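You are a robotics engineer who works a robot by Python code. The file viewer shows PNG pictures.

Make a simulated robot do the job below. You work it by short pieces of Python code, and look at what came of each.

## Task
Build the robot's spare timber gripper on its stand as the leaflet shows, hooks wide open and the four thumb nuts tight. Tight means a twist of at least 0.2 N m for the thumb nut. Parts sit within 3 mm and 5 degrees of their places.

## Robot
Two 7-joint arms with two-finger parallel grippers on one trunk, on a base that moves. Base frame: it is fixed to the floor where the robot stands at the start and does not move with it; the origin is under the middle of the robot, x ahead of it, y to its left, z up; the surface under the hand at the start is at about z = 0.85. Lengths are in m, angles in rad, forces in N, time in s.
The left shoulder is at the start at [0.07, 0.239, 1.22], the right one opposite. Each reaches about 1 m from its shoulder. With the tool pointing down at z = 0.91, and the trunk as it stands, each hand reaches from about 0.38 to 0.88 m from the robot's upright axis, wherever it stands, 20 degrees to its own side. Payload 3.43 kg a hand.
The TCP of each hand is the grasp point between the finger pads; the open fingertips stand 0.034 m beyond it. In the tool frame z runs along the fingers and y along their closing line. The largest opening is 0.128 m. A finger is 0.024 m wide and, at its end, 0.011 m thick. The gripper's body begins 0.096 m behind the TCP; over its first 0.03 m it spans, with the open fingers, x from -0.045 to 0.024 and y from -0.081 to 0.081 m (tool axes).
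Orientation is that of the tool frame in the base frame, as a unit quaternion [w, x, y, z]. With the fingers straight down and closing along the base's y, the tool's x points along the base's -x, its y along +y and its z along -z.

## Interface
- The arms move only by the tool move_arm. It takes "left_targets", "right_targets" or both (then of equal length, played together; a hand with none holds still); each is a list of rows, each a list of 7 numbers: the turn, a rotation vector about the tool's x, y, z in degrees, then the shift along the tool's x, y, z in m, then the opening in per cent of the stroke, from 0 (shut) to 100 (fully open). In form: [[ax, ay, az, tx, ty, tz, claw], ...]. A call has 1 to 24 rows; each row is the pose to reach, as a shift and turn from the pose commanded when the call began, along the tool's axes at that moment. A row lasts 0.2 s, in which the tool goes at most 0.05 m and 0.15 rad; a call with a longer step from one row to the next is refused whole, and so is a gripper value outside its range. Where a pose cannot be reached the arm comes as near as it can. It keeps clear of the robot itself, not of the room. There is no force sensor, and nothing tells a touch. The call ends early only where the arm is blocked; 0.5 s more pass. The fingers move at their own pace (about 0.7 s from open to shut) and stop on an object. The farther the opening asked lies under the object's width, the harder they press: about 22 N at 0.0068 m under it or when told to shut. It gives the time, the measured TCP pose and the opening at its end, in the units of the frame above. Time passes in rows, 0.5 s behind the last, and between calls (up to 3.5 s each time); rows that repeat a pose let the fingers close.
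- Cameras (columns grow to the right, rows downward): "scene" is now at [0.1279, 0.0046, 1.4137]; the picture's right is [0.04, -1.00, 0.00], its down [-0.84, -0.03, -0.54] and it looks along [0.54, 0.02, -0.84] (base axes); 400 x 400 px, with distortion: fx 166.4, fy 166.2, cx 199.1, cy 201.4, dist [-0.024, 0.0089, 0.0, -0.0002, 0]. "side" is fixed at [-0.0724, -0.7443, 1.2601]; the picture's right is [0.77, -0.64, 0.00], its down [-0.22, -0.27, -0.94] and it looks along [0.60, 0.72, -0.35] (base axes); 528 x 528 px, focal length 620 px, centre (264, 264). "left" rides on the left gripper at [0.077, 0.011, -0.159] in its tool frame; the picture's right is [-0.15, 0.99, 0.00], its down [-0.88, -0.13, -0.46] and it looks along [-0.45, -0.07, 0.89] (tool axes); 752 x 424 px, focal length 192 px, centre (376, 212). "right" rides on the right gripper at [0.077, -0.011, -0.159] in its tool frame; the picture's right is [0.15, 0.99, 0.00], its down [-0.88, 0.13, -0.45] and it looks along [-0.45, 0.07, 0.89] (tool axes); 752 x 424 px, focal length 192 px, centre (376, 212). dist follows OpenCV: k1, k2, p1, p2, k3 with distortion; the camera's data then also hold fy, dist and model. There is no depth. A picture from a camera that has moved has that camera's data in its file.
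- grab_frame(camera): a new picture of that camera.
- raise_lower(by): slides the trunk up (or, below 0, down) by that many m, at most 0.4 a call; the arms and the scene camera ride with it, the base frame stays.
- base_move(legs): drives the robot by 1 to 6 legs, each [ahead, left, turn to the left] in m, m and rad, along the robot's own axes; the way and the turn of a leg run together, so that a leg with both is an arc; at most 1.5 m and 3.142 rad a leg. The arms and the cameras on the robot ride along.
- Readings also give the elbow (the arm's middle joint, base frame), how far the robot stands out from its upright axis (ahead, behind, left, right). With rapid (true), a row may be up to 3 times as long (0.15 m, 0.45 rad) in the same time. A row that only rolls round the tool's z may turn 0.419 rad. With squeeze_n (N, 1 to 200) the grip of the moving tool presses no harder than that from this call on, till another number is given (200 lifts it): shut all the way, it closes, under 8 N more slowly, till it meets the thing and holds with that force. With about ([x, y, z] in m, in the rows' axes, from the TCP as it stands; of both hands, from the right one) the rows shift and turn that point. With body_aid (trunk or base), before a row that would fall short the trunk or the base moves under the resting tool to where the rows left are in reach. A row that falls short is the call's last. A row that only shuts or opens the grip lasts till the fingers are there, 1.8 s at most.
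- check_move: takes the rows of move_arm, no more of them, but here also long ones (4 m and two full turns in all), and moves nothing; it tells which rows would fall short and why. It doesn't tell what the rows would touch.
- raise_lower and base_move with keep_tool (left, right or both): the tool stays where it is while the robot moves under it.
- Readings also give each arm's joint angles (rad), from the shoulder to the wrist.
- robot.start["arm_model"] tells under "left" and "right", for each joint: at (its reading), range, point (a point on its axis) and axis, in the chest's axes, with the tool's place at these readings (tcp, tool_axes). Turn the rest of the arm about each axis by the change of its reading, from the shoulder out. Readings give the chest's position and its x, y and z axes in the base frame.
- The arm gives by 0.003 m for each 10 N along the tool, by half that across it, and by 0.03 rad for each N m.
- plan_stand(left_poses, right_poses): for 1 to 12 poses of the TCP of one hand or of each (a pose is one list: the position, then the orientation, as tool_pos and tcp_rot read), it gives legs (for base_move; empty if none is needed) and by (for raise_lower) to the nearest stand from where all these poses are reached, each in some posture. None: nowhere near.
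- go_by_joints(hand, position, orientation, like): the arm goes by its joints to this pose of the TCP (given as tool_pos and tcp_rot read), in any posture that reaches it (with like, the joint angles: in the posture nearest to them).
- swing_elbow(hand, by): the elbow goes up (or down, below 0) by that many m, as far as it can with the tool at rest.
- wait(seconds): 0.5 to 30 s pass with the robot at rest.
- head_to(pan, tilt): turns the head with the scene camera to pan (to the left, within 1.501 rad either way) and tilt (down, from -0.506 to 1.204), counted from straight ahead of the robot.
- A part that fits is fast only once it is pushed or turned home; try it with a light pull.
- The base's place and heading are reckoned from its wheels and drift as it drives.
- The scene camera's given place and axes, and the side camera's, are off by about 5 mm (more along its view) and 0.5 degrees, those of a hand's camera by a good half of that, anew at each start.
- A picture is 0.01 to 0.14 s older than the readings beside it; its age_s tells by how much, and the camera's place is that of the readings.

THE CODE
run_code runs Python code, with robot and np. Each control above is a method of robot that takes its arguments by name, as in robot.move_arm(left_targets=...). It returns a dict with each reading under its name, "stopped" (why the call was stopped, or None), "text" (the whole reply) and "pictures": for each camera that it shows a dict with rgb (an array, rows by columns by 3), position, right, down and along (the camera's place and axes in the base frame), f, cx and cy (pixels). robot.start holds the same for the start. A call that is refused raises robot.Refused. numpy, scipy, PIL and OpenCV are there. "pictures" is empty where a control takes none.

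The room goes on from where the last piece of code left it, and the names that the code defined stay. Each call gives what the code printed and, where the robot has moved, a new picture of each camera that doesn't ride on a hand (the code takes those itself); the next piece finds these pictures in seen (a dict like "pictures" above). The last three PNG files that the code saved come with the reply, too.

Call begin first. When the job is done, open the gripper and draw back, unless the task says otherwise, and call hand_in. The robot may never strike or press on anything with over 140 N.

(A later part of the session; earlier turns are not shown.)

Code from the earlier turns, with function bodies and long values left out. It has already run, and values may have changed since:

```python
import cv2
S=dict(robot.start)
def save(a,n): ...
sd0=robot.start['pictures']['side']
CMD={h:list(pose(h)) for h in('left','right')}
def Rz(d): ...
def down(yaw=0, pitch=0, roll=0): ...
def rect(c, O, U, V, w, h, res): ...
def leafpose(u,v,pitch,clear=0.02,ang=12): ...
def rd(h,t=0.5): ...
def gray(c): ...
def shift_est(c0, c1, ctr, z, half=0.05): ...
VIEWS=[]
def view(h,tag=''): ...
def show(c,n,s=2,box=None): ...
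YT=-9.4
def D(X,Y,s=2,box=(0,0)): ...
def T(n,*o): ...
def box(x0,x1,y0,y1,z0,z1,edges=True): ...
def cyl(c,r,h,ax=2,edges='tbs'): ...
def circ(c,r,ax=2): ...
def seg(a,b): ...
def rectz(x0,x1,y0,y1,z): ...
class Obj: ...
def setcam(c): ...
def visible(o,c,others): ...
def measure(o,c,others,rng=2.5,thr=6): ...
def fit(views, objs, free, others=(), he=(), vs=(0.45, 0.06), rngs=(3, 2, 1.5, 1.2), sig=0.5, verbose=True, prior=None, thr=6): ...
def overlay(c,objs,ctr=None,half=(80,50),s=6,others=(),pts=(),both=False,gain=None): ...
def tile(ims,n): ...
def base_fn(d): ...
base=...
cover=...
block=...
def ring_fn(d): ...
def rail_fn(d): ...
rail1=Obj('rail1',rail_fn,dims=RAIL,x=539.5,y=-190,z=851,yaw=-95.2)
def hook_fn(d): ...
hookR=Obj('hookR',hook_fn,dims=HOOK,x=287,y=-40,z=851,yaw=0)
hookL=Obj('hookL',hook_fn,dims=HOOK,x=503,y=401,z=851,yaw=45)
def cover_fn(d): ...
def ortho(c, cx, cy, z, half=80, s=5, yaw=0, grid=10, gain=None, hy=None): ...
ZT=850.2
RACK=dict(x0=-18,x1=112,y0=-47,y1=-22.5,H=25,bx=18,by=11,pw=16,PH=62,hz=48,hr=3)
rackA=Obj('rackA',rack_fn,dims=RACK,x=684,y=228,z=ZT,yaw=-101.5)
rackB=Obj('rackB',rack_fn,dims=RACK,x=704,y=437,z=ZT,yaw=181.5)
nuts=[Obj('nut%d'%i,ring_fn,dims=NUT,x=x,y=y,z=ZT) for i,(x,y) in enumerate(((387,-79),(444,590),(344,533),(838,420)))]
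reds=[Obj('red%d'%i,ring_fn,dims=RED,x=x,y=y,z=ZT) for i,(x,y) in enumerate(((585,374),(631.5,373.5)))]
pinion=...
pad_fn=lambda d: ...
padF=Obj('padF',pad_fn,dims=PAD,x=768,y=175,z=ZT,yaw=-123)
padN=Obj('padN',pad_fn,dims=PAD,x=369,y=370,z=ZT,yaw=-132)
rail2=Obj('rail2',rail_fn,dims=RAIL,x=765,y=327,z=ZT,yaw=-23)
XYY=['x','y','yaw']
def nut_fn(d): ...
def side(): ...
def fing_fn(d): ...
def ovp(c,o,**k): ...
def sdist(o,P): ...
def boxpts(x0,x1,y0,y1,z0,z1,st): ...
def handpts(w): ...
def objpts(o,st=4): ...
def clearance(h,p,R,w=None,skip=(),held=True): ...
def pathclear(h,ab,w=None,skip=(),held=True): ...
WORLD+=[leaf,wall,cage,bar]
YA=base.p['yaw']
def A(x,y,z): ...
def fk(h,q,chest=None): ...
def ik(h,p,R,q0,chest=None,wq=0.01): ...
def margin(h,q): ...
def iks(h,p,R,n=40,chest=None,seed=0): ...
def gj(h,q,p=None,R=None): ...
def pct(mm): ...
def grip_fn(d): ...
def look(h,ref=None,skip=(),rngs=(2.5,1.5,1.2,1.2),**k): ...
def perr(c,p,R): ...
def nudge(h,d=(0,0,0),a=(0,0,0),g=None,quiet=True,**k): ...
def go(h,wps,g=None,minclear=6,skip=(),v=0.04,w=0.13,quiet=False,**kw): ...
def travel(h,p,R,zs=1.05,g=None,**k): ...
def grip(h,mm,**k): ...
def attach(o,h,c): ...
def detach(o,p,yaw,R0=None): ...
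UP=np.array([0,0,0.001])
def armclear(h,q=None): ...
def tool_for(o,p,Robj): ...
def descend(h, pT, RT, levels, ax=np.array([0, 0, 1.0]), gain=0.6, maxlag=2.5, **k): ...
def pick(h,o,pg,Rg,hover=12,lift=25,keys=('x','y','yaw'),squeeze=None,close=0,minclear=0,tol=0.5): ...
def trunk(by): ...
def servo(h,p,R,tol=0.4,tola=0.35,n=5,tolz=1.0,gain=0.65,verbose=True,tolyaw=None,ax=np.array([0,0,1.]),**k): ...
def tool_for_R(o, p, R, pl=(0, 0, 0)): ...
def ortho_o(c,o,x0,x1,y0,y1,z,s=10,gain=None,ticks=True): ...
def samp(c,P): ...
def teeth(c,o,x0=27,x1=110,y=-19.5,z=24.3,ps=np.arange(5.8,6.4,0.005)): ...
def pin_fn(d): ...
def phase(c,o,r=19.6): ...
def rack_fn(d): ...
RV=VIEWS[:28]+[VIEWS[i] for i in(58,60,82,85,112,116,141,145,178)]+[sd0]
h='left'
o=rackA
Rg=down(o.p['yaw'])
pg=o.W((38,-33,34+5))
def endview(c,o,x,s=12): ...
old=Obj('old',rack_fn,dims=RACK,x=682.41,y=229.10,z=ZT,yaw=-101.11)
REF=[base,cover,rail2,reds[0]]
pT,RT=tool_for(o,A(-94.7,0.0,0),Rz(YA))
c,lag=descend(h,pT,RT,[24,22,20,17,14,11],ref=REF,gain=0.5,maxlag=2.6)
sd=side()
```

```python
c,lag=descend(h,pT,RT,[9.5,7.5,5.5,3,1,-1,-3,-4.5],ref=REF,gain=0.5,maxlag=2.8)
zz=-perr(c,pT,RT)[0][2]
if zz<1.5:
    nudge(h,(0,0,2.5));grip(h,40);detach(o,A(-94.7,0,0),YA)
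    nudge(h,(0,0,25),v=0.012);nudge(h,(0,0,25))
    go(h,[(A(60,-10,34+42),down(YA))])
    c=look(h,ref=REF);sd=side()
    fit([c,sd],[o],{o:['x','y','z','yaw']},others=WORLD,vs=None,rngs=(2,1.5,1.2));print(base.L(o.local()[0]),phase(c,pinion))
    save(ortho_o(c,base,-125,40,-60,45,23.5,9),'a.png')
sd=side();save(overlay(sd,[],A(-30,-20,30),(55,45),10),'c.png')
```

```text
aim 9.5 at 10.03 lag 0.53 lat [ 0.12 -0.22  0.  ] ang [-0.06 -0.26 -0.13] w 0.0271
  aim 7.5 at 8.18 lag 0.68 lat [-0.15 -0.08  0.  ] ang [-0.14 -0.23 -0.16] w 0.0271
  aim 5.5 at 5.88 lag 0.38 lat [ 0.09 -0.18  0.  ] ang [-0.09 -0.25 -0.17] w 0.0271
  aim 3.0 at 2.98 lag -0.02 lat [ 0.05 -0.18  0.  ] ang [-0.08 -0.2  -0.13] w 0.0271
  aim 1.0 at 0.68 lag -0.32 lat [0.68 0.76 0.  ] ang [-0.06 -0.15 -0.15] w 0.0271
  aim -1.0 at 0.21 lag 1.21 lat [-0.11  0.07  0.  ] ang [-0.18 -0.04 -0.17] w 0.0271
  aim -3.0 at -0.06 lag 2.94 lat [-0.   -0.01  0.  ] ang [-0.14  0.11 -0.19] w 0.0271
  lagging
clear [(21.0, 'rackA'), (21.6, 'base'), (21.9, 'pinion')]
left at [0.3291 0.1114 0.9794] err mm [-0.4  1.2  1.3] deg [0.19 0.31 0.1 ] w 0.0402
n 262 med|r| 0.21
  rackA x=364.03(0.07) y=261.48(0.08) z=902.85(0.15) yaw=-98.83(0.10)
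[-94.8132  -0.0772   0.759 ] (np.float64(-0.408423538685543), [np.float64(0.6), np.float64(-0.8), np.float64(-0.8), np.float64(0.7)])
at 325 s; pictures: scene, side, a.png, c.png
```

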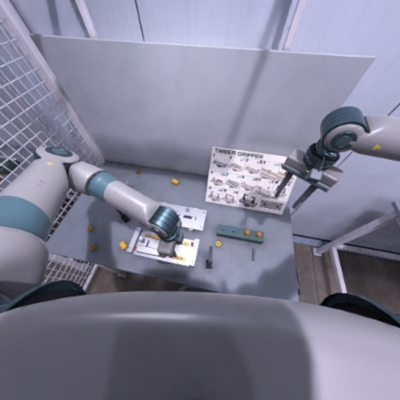

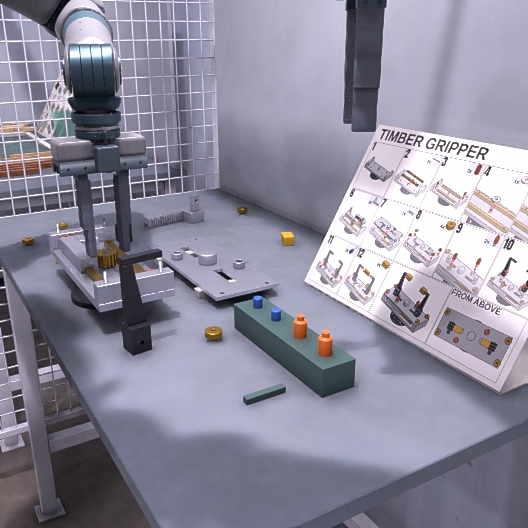

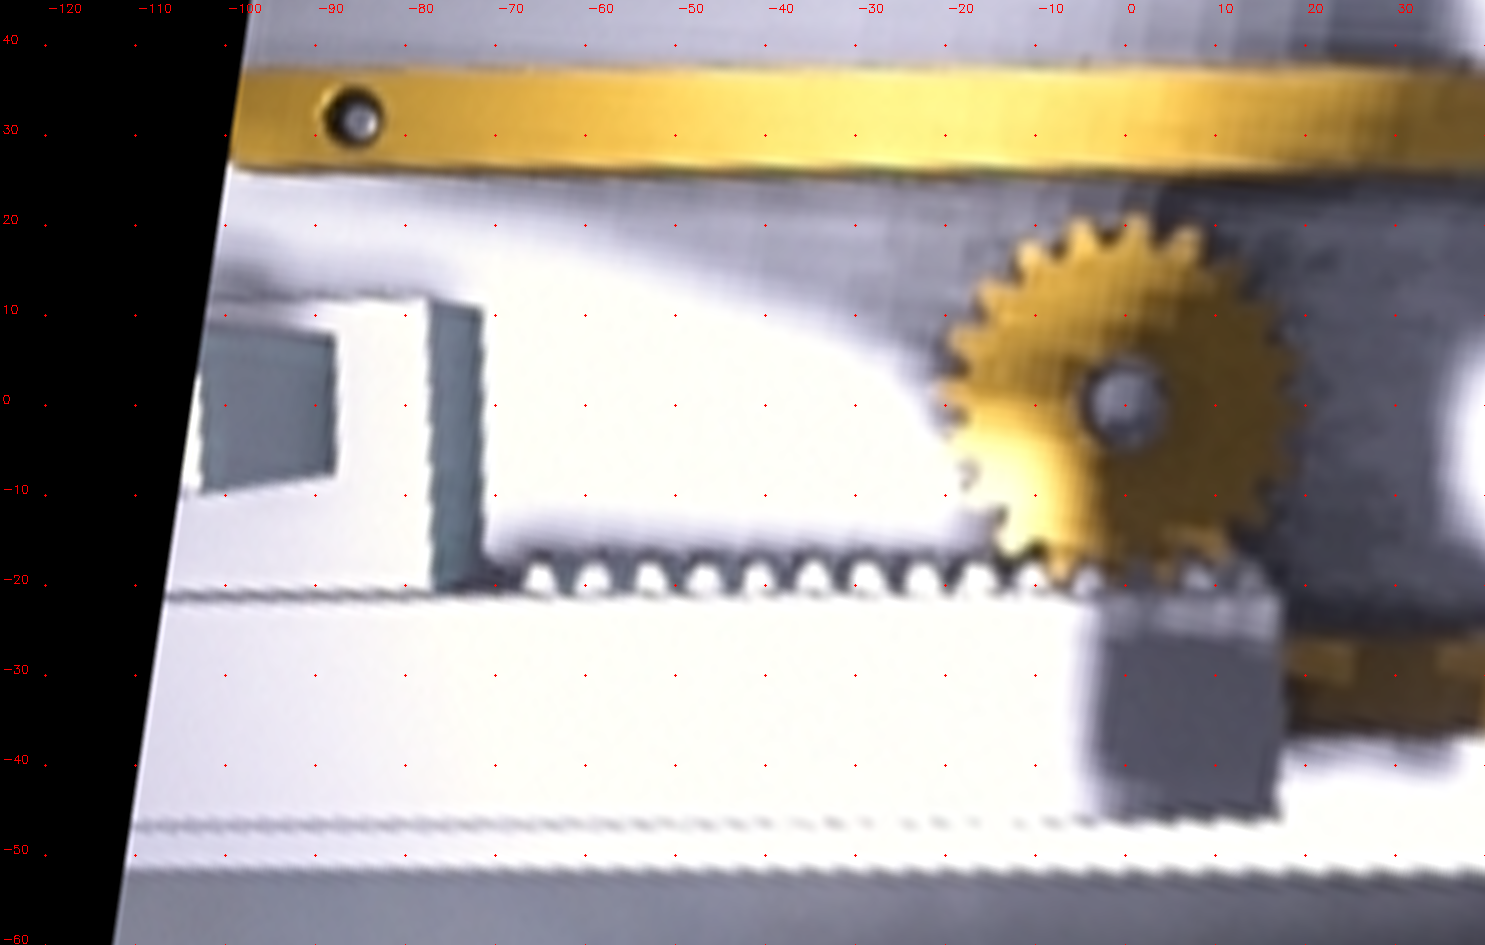

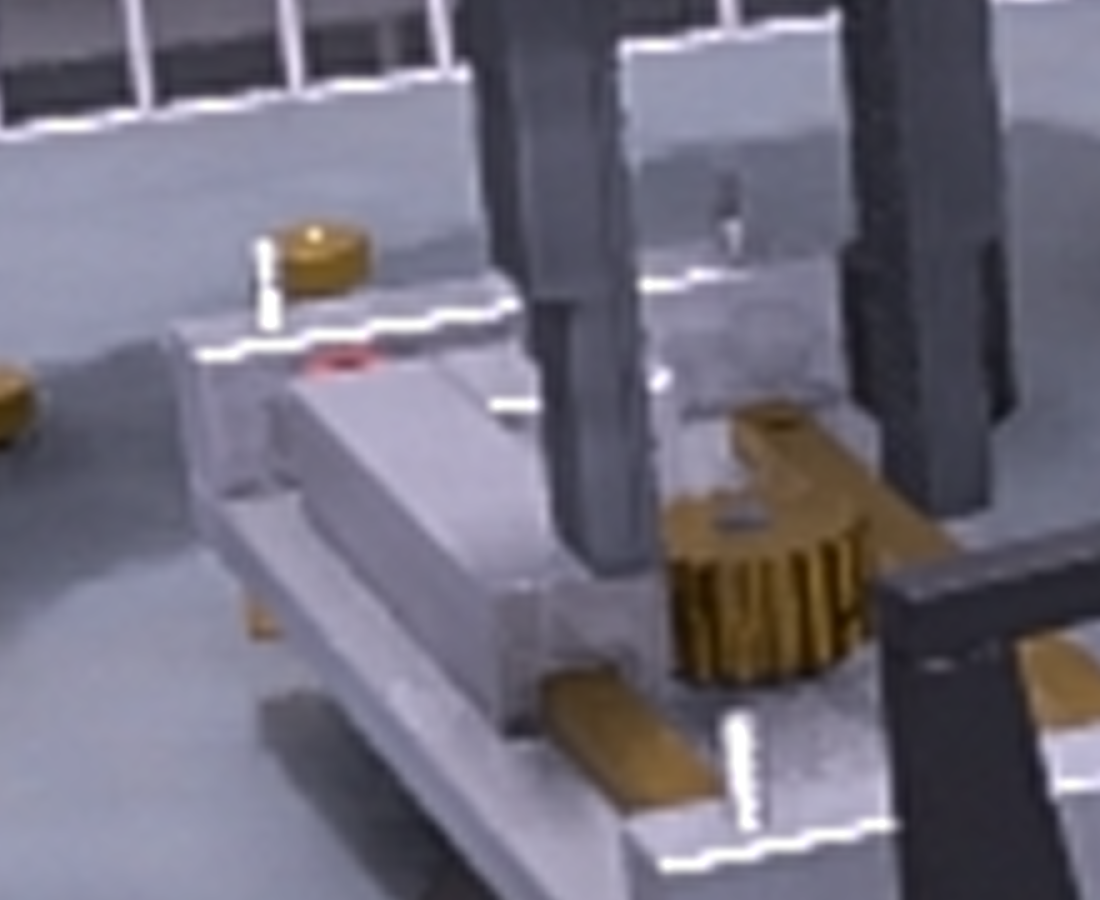

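```python
o=rackB
Rg=down(o.p['yaw']-180);pg=o.W((38,-33,34+5))
go(h,[(CMD[h][0]+np.array([0,0,0.04]),None),((0.5,0.2,1.06),down(-70)),(np.r_[pg[:2],1.07],Rg),(pg+65*UP,Rg)],g=pct(46));print(armclear(h),clearance(h,pg,Rg)[:4],S['stands out'])
c=pick(h,o,pg,Rg,hover=24,keys=['x','y','yaw'],lift=20)
print(armclear(h))
save(overlay(c,[o],c['TP']+c['TR']@[0.01,0,0.025],(60,80),6,both=True),'a.png')
print(teeth(c,o,x0=56,x1=110))
```

```text
clear [(19.2, 'rackB'), (43.1, 'rackA'), (43.4, 'pinion')]
left at [0.6654 0.4705 0.9543] err mm [-0.1  2.9  0.1] deg [-0.    0.34  0.07] w 0.0466
[(134, 'cage'), (146, 'hookL'), (176, 'wall')] [(5.0, 'table'), (8.0, 'rackB'), (53.8, 'hookL'), (140.2, 'nut3')] [0.72, 0.299, 0.612, 0.663]
clear [(9.3, 'rackB'), (29.0, 'table'), (75.8, 'hookL')]
left at [0.665  0.4697 0.9149] err mm [-0.5  2.1  1.7] deg [ 0.    0.   -0.04] w 0.0466
  servo [ 0.55 -2.39 -0.68] [ 0.09 -0.06 -0.03]
  servo [0.39 0.39 0.18] [ 0.11 -0.06 -0.04]
  servo [ 0.54  0.57 -0.11] [ 0.09 -0.06 -0.02]
  servo [-0.36  0.27 -0.68] [ 0.13 -0.04  0.04]
at grasp [0.7058 0.1074 1.4321] [ 0.1352 -0.0609 -0.0006]
at grasp [-0.5233 -0.0226 -0.0698] [ 0.1287 -0.0172 -0.0038]
gripped 27.099999999999998 [-0.4566 -0.7906 -0.8788] [ 0.1211 -0.0389  0.0001]
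expected [-37.55 -33.7   39.92] w 0.0274
n 103 med|r| 0.25
  rackB x=-38.06(0.14) y=-33.36(0.12) yaw=0.24(0.10)
[(113, 'hookL'), (149, 'cage'), (176, 'wall')]
(np.float64(6.04), np.float64(84.94), np.float64(0.199))
at 336 s; pictures: scene, side, a.png
```

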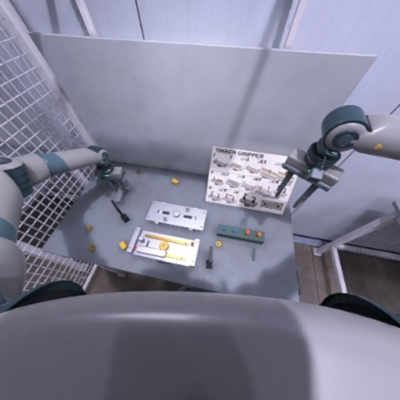

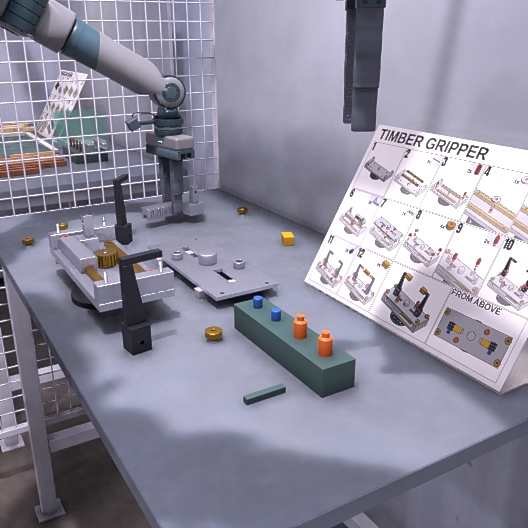

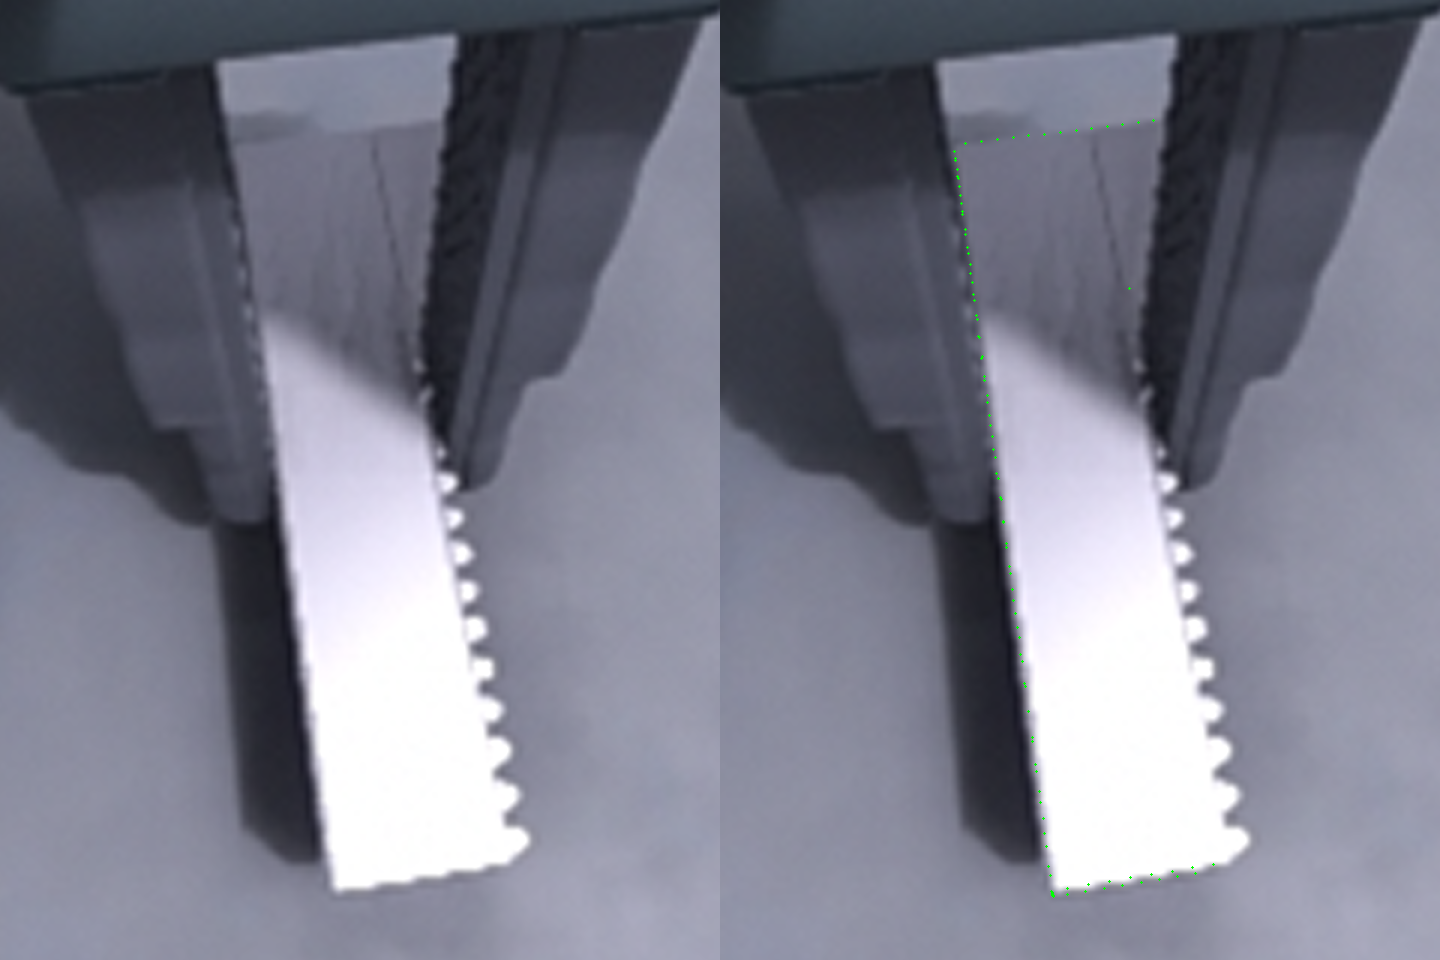

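```python
o.p.update(x=-37.65,y=-33.3,yaw=0.15)
pT,RT=tool_for(o,A(94.7,0.1,0),Rz(YA+180))
go(h,[(np.r_[CMD[h][0][:2],1.0],None),((0.68,0.3,1.02),down(-40)),((0.5,0.12,1.02),RT),(pT+62*UP,RT),(pT+32*UP,RT)],minclear=3,v=0.03);print(armclear(h),S['left_joint angles'])
REF=[base,cover,rackA,rail1]
c=servo(h,pT+27*UP,RT,ref=REF,n=4,tolz=1.3,tolyaw=0.25,gain=0.55)
print(teeth(c,o,x0=56,x1=110))
save(ortho_o(c,base,-40,110,-30,60,23.5,9),'a.png')
save(overlay(c,[o,base,rackA,pinion],c['TP']+c['TR']@[0.03,0,0.025],(60,80),6,both=True,others=WORLD),'b.png')
```

```text
clear [(9.0, 'red1'), (9.2, 'pinion'), (14.7, 'base')]
left at [0.3734 0.1064 0.9746] err mm [0.4 0.3 0.6] deg [0.04 0.12 0.01] w 0.0274
[(166, 'hookR'), (172, 'base'), (238, 'cage')] [1.295, 0.504, -2.014, 2.248, 1.004, -1.304, 0.145]
  servo [-1.01 -0.47 -5.48] [-0.01 -0.11 -0.01]
  servo [ 0.93 -0.61 -1.61] [-0.11 -0.18 -0.03]
  servo [ 0.78 -0.09 -0.28] [-0.1  -0.17 -0.04]
  servo [ 0.65  0.   -0.27] [-0.09 -0.17 -0.05]
  servo [ 0.58 -0.52 -0.82] [-0.05 -0.18 -0.04]
(np.float64(6.35), np.float64(83.9), np.float64(0.169))
at 345 s; pictures: scene, side, a.png, b.png
```

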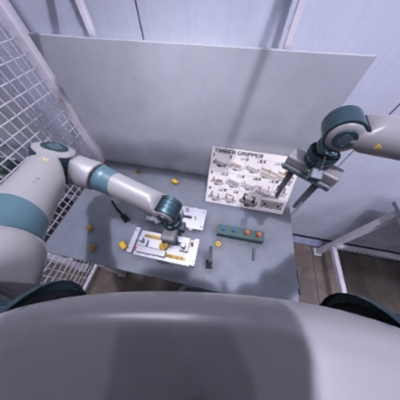

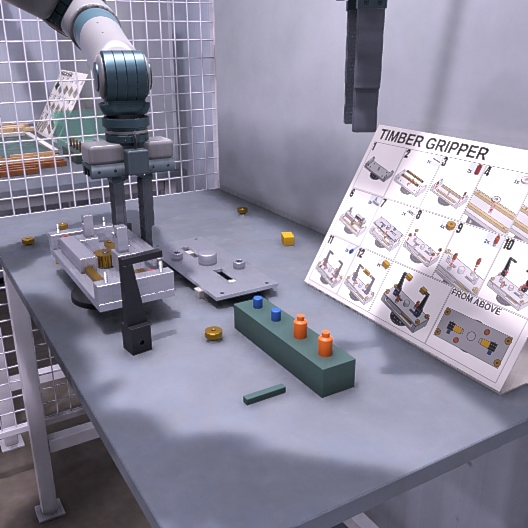

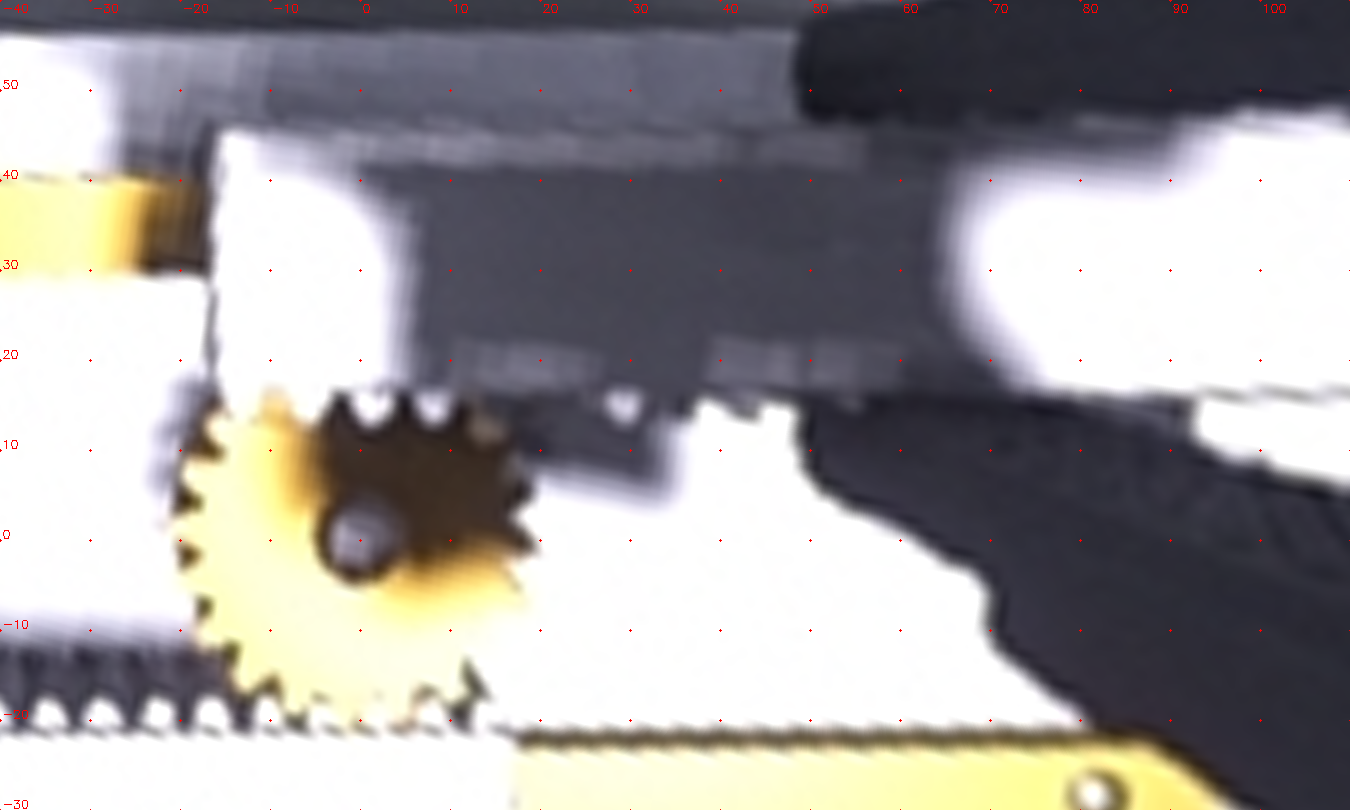

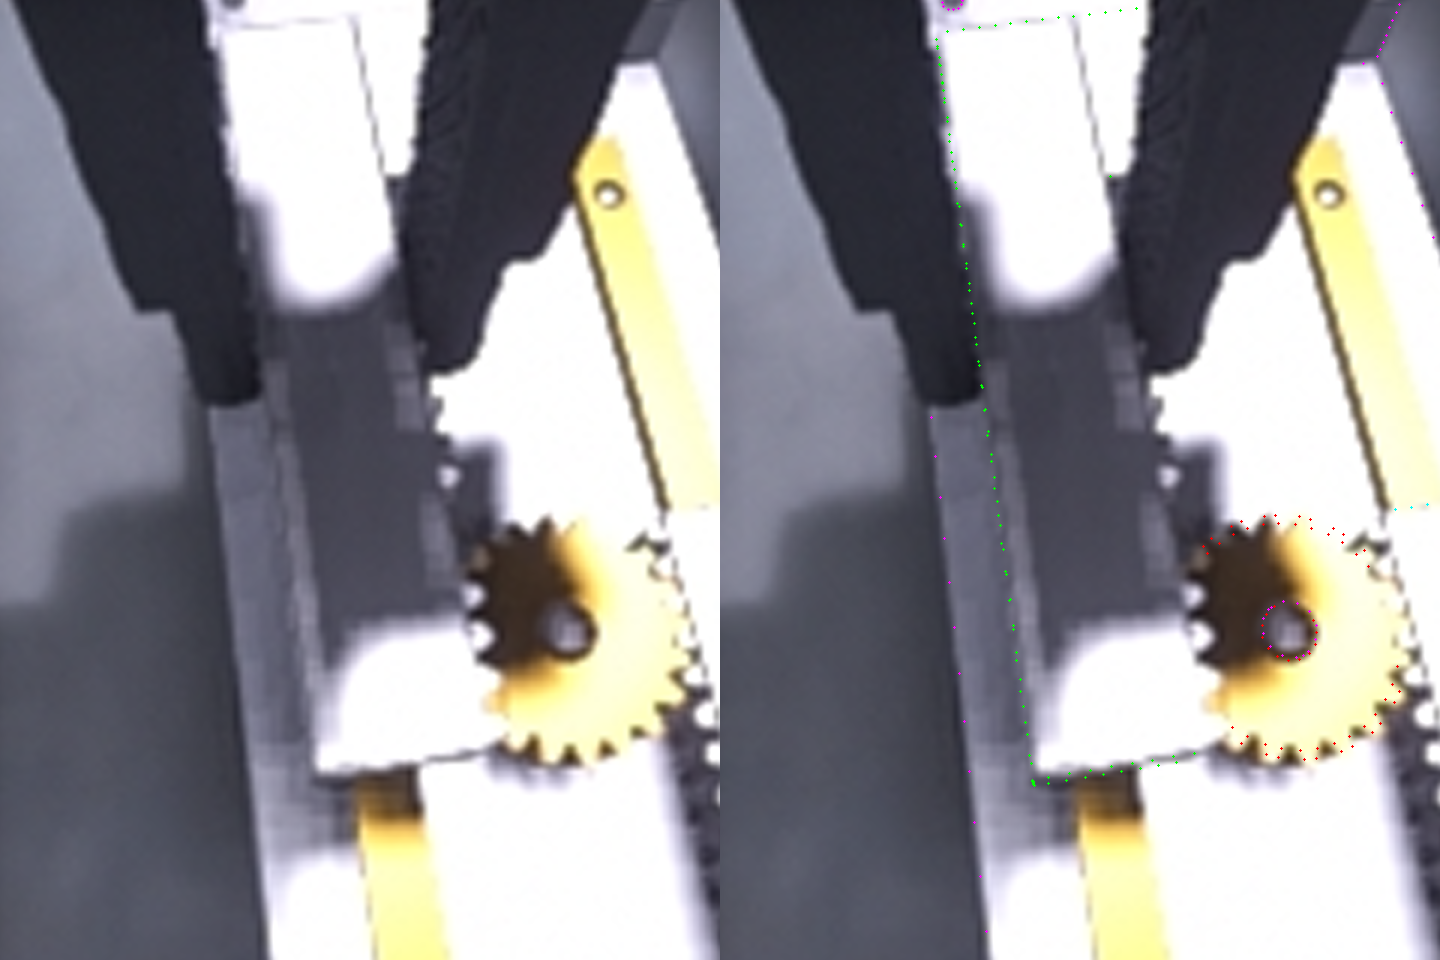

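```python
c,lag=descend(h,pT,RT,[25.5,24,22,20,17,14,11,9.5,7.5,5.5,3,1,-1,-3,-4.5],ref=REF,gain=0.5,maxlag=2.8)
zz=-perr(c,pT,RT)[0][2]
if zz<1.5:
    nudge(h,(0,0,2.5));grip(h,40);detach(o,A(94.7,0,0),YA+180)
    nudge(h,(0,0,25),v=0.012);nudge(h,(0,0,50))
    go(h,[(A(60,0,34+80),down(YA))],g=100)
    c=look(h,ref=[base,cover]);sd=side()
    fit([c,sd],[o,rackA],{o:['x','y','z','yaw'],rackA:['x','y','z','yaw']},others=WORLD,vs=None,rngs=(2,1.5,1.2));print(base.L(o.local()[0]),base.L(rackA.local()[0]),phase(c,pinion))
    save(ortho_o(c,base,-135,135,-60,60,23.5,6),'a.png')
sd=side();save(overlay(sd,[],A(0,0,30),(70,55),8),'c.png')
```

```text
aim 25.5 at 25.45 lag -0.05 lat [0.18 0.23 0.  ] ang [-0.11 -0.17 -0.06] w 0.0274
  aim 24.0 at 23.66 lag -0.34 lat [-0.28 -0.79  0.  ] ang [-0.07 -0.14 -0.01] w 0.0274
  aim 22.0 at 22.50 lag 0.50 lat [-0.53 -0.26  0.  ] ang [-0.01 -0.17 -0.04] w 0.0274
  aim 20.0 at 19.67 lag -0.33 lat [0.12 0.3  0.  ] ang [-0.1  -0.25 -0.04] w 0.0274
  aim 17.0 at 17.19 lag 0.19 lat [-0.12 -0.35  0.  ] ang [-0.06 -0.19 -0.04] w 0.0274
  aim 14.0 at 13.61 lag -0.39 lat [0.24 0.2  0.  ] ang [-0.07 -0.21 -0.07] w 0.0274
  aim 11.0 at 10.24 lag -0.76 lat [ 0.15 -0.01  0.  ] ang [-0.06 -0.18 -0.05] w 0.0274
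  aim 9.5 at 8.54 lag -0.96 lat [-0.07 -0.49  0.  ] ang [-0.04 -0.13 -0.02] w 0.0274
  aim 7.5 at 6.51 lag -0.99 lat [0.56 0.15 0.  ] ang [-0.01 -0.18 -0.02] w 0.0274
  aim 5.5 at 4.71 lag -0.79 lat [0.34 0.8  0.  ] ang [-0.06 -0.13  0.01] w 0.0274
  aim 3.0 at 2.38 lag -0.62 lat [-0.2   0.04  0.  ] ang [-0.05 -0.19 -0.02] w 0.0274
  aim 1.0 at 1.06 lag 0.06 lat [-0.48 -0.62  0.  ] ang [-0.05 -0.18 -0.03] w 0.0274
  aim -1.0 at 0.27 lag 1.27 lat [-0.36 -0.24  0.  ] ang [ 0.07 -0.1  -0.07] w 0.0274
  aim -3.0 at 0.26 lag 3.26 lat [-0.23 -0.06  0.  ] ang [ 0.13 -0.04 -0.08] w 0.0274
  lagging
clear [(39.9, 'rackB'), (61.9, 'rackA'), (69.8, 'pinion')]
left at [0.3366 0.1092 1.0178] err mm [-2.8  0.6  1.7] deg [ 0.17  0.15 -0.14] w 0.1275
n 642 med|r| 0.26
  rackB x=333.96(0.08) y=74.14(0.11) z=902.45(0.15) yaw=81.47(0.13)
  rackA x=364.09(0.05) y=261.54(0.08) z=902.76(0.14) yaw=-98.74(0.10)
[94.917   0.1453  0.3616] [-94.8885  -0.0251   0.6705] (np.float64(-0.37168761119698907), [np.float64(1.1), np.float64(-0.9), np.float64(-0.6), np.float64(0.8)])
at 356 s; pictures: scene, side, a.png, c.png
```

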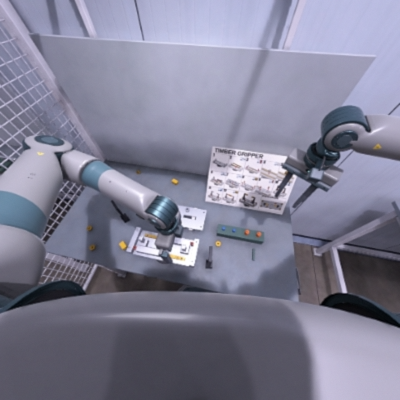

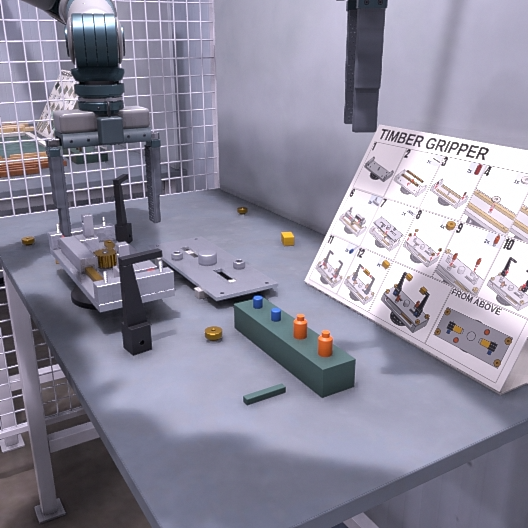

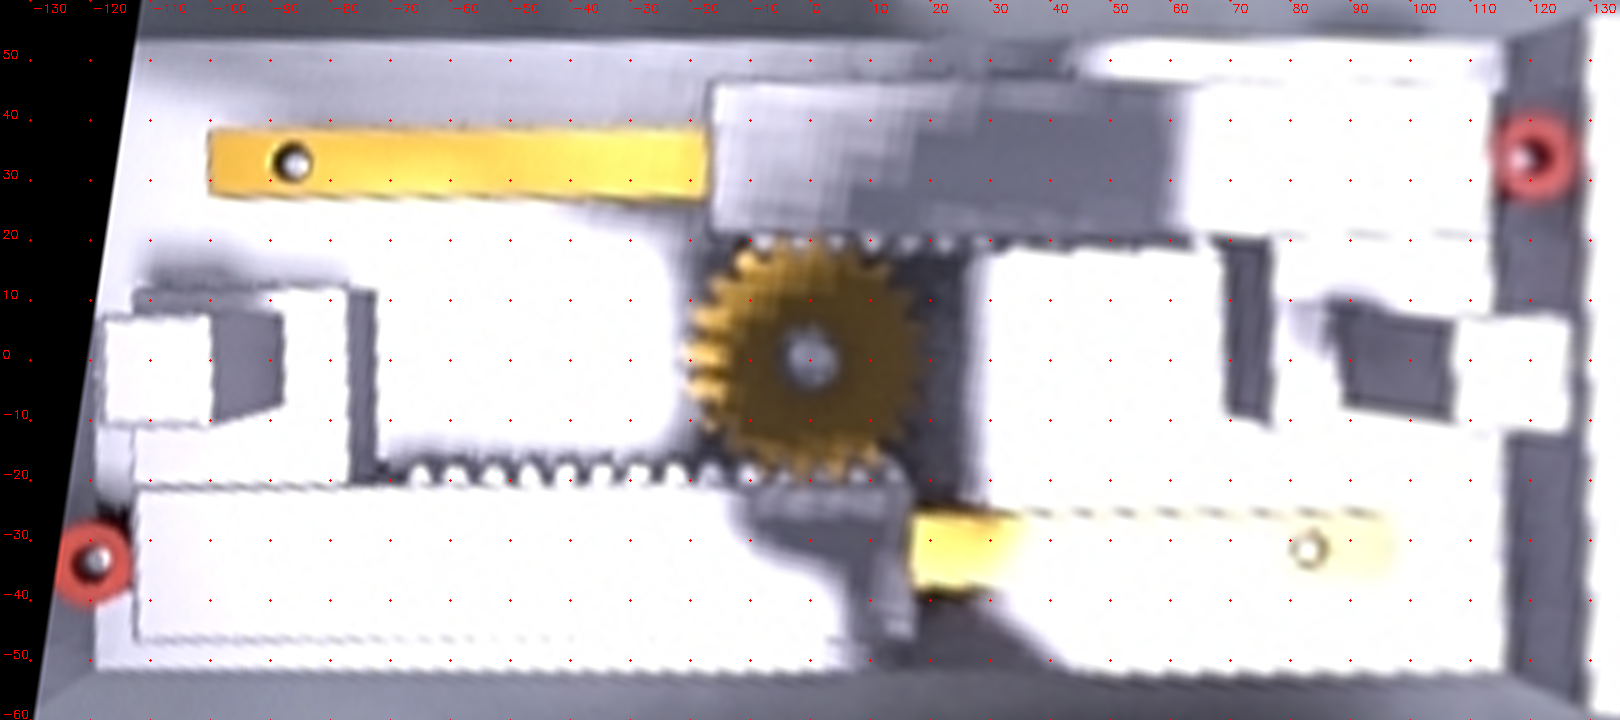

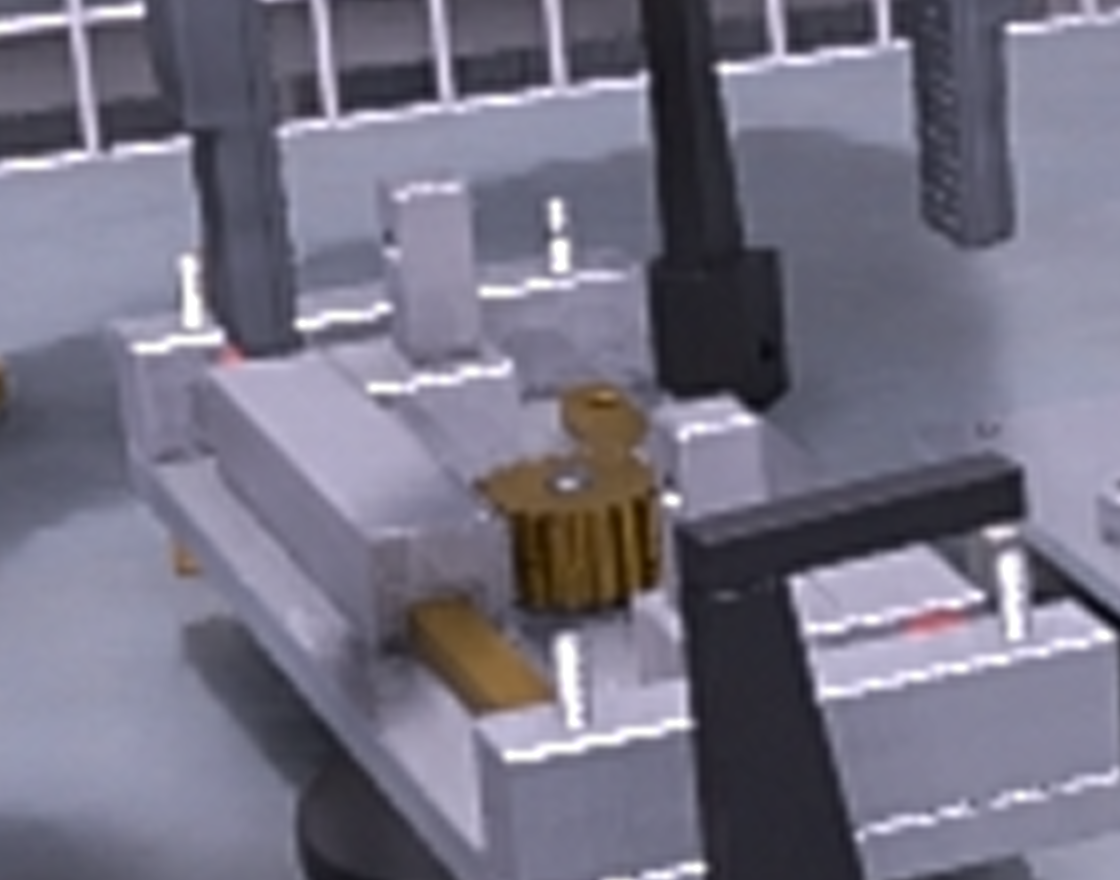

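```python
o=cover
Rg=down(o.p['yaw']);pg=o.W((0,0,34-11))
go(h,[(CMD[h][0]+np.array([0,0,0.01]),None),(np.r_[pg[:2],1.02],Rg),(pg+50*UP,Rg)],g=100);print(armclear(h),clearance(h,pg,Rg)[:4])
c=look(h,ref=[base,block,rackA,rackB]);fit([c],[o],{o:XYY},others=WORLD,vs=None,rngs=(1.5,1.2))
Rg=down(o.p['yaw']);pg=o.W((0,0,34-11))
c=pick(h,o,pg,Rg,hover=16,keys=['x','y','z','yaw','rx','ry'],lift=20)
save(overlay(c,[o],s=2,others=WORLD),'a.png')
```

```text
clear [(39.4, 'cover'), (40.0, 'rackB'), (52.9, 'base')]
left at [0.5297 0.1383 0.9452] err mm [-1.7 -0.   1. ] deg [ 0.1   0.24 -0.14] w 0.1275
[(184, 'cover'), (204, 'base'), (228, 'leaf')] [(5.3, 'cover'), (10.0, 'table'), (46.5, 'base'), (57.9, 'rackB')]
n 392 med|r| 0.30
  cover x=530.88(0.05) y=138.15(0.06) yaw=-99.28(0.04)
clear [(7.3, 'cover'), (26.0, 'table'), (48.2, 'base')]
left at [0.5305 0.1384 0.9109] err mm [-0.4  0.2  0.7] deg [ 0.17  0.15 -0.05] w 0.1275
  servo [ 1.36  0.01 -0.97] [-0.06 -0.04  0.08]
  servo [ 1.52 -0.17 -0.48] [-0.04 -0.01  0.06]
  servo [ 0.05 -0.04 -0.53] [-0.06 -0.05  0.1 ]
at grasp [0.1305 0.4802 0.0358] [-0.0088 -0.1791  0.0892]
gripped 115.7 [-0.0332 -0.1781  0.2427] [-0.1011 -0.1226  0.1275]
expected [-0.21  0.05 22.76] w 0.1157
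n 332 med|r| 0.21
  cover x=0.21(0.08) y=-0.10(0.05) z=23.57(0.14) yaw=-0.07(0.04) rx=-0.23(0.17) ry=-0.17(0.11)
at 364 s; pictures: scene, side, a.png
```

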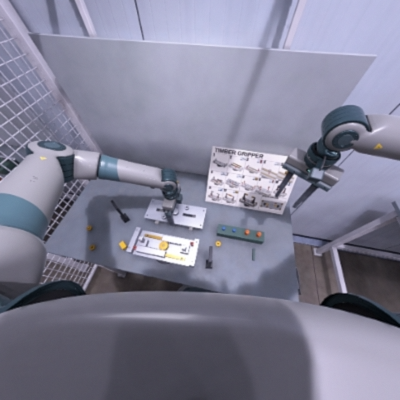

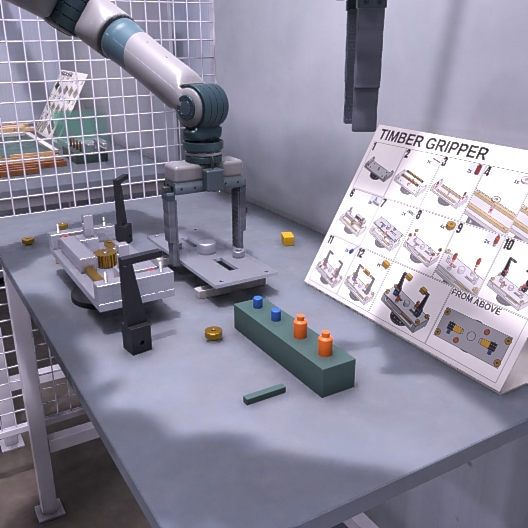

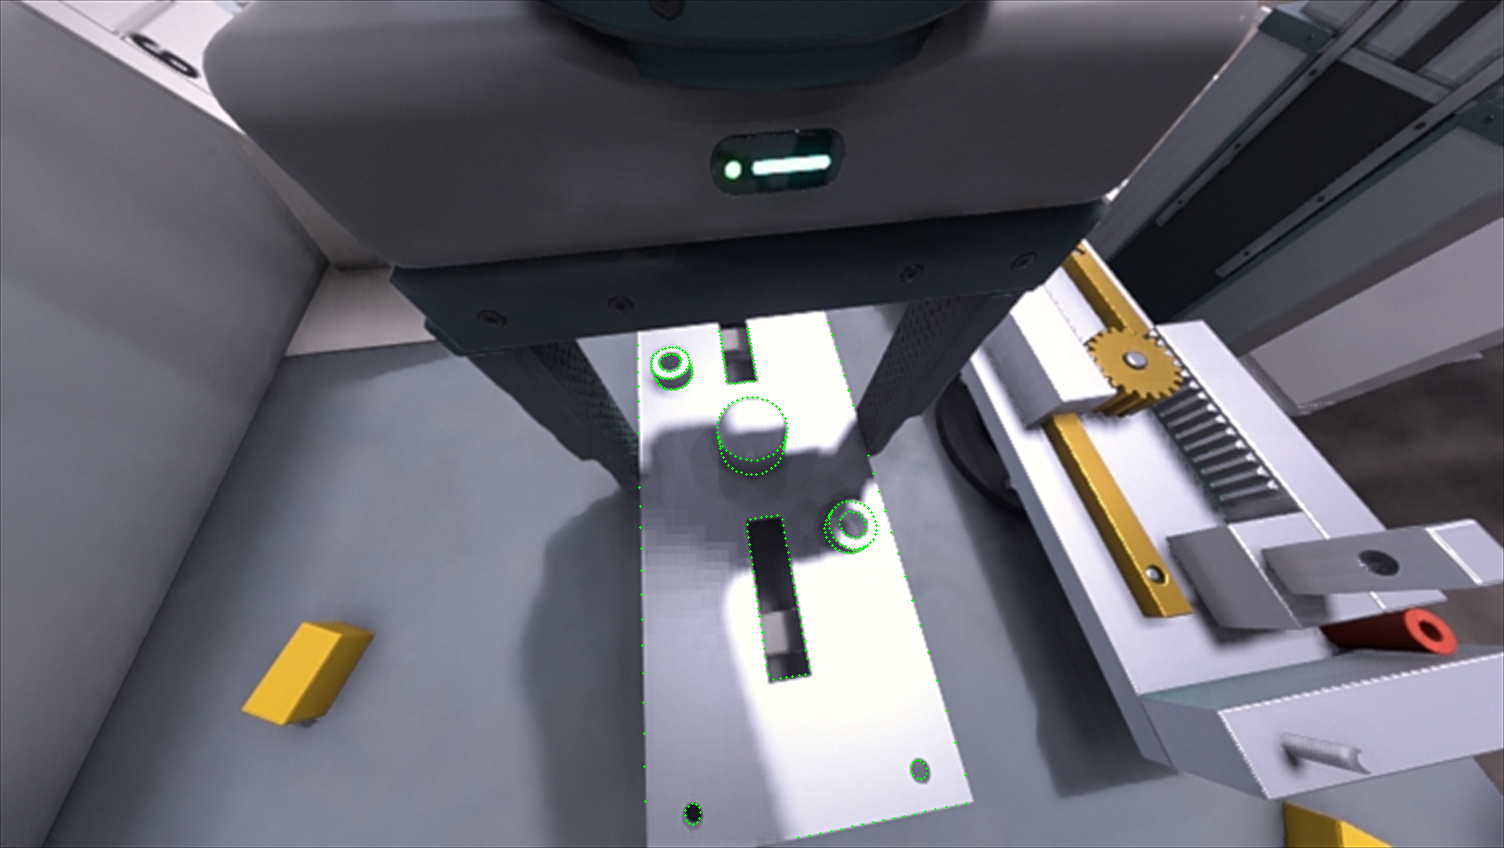

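```python
cover.d.update(W=116.3,L=300.3)
o.p.update(x=0,y=0,z=23,yaw=0,rx=0,ry=0)
fit([c],[o],{o:['x','y','yaw']},others=WORLD,vs=None,rngs=(1.5,1.2,1.2))
oldcover=Obj('oldcover',cover_fn,dims=cover.d,x=531.39,y=138.32,z=871.23,yaw=-99.19)
spc=Obj('spacers',lambda d:[box(s*d.a,s*d.b,-d.l,d.l,0,d.H) for s in(-1,1)],dims=dict(a=81,b=97,l=68,H=15),x=531.39,y=138.32,z=ZT,yaw=-99.19)
fit(VIEWS[:28]+[sd0,VIEWS[141],VIEWS[58]],[spc],{spc:['a','b','l','H']},others=[oldcover,base,hookL,hookR],vs=None,rngs=(3,2,1.5,1.2))
WORLD.append(spc)
pT,RT=tool_for(o,A(0,0,33),Rz(YA))
go(h,[(np.r_[CMD[h][0][:2],pT[2]+0.055],None),(pT+55*UP,RT)],minclear=5,v=0.025);print(armclear(h),S['left_joint angles'])
REF=[spc,padN,padF,hookL,base,rackA,nuts[2]]
c=servo(h,pT+44*UP,RT,ref=REF,n=4,tolz=1.3,tolyaw=0.15,gain=0.55)
fit([c],[o],{o:['x','y','yaw']},others=WORLD,vs=None,rngs=(1.5,1.2,1.2))
save(overlay(c,[o]+REF,s=2,others=WORLD),'a.png')
sd=side();save(overlay(sd,[],A(0,0,40),(75,55),8),'c.png')
```

```text
n 334 med|r| 0.24
  cover x=0.33(0.05) y=-0.05(0.05) yaw=-0.03(0.04)
n 1257 med|r| 0.23
  spacers a=81.42(0.08) b=98.41(0.09) l=64.80(0.04) H=14.24(0.09)
clear [(17.1, 'rackA'), (17.5, 'rackB'), (28.2, 'spacers')]
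left at [0.3496 0.1702 1.0138] err mm [0.6 2.7 0.7] deg [0.24 0.01 0.04] w 0.1157
[(176, 'cage'), (215, 'base'), (235, 'hookR')] [1.354, 0.681, -2.035, 2.429, 0.991, -1.332, 0.129]
  servo [  0.69  -2.01 -11.57] [ 0.06 -0.12  0.02]
Traceback (most recent call last):
  File "code60", line 12, in <module>
    c=servo(h,pT+44*UP,RT,ref=REF,n=4,tolz=1.3,tolyaw=0.15,gain=0.55)
  File "code33", line 8, in servo
    assert np.abs(e).max()<8
           ^^^^^^^^^^^^^^^^^
AssertionError
at 367 s; pictures: scene, side
```

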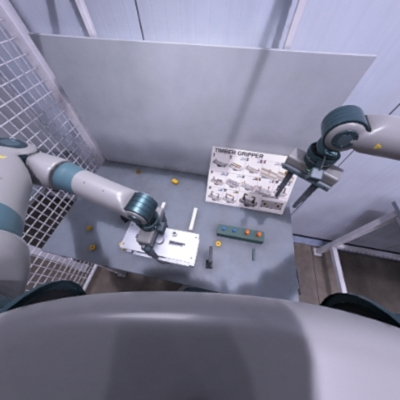

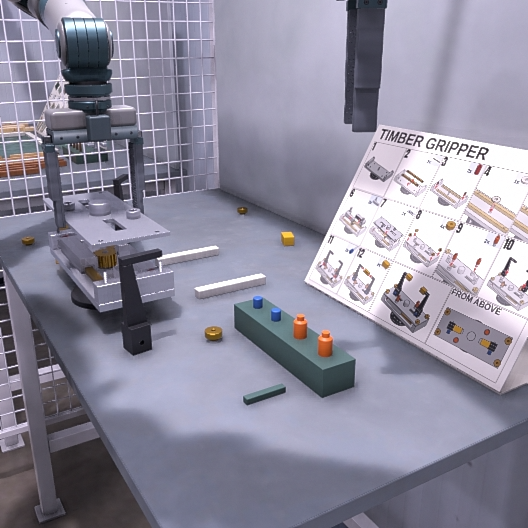

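```python
nudge(h,(0.5,-1.8,-11),v=0.008)
c=servo(h,pT+43*UP,RT,ref=REF,n=4,tolz=1.3,tolyaw=0.15,gain=0.55)
print(c['dv'])
fit([c],[o],{o:['x','y','yaw']},others=WORLD,vs=None,rngs=(1.5,1.2,1.2))
save(overlay(c,[o]+REF,s=2,others=WORLD),'a.png')
save(overlay(c,[o,rackA],A(-95,0,64),(30,40),10,others=WORLD,both=True),'b.png')
def world_copy(o,c):
    t,R=o.T(c);q=Obj(o.name+'_w',o.fn,dims=o.d,x=t[0]*1000,y=t[1]*1000,z=t[2]*1000);q.R0=R;return q
sd=side();save(overlay(sd,[world_copy(o,c),base,rackB],A(0,0,40),(75,55),8,others=[hookR]),'c.png')
```

```text
servo [ 0.84 -0.97 -1.41] [-0.06 -0.07  0.04]
  servo [ 0.76  0.04 -0.34] [ 0.03 -0.09 -0.03]
  servo [ 0.71  0.19 -0.29] [ 0.03 -0.07 -0.03]
  servo [-0.55 -0.25  0.22] [ 0.06 -0.12  0.02]
  servo [-0.25  0.89 -0.38] [ 0.05 -0.09 -0.06]
[-0.1627  0.0637  0.1369 -0.0063  0.0251 -0.0409]
n 341 med|r| 0.28
  cover x=0.34(0.05) y=-0.09(0.05) yaw=-0.01(0.04)
at 369 s; pictures: scene, side, a.png, b.png, c.png
```

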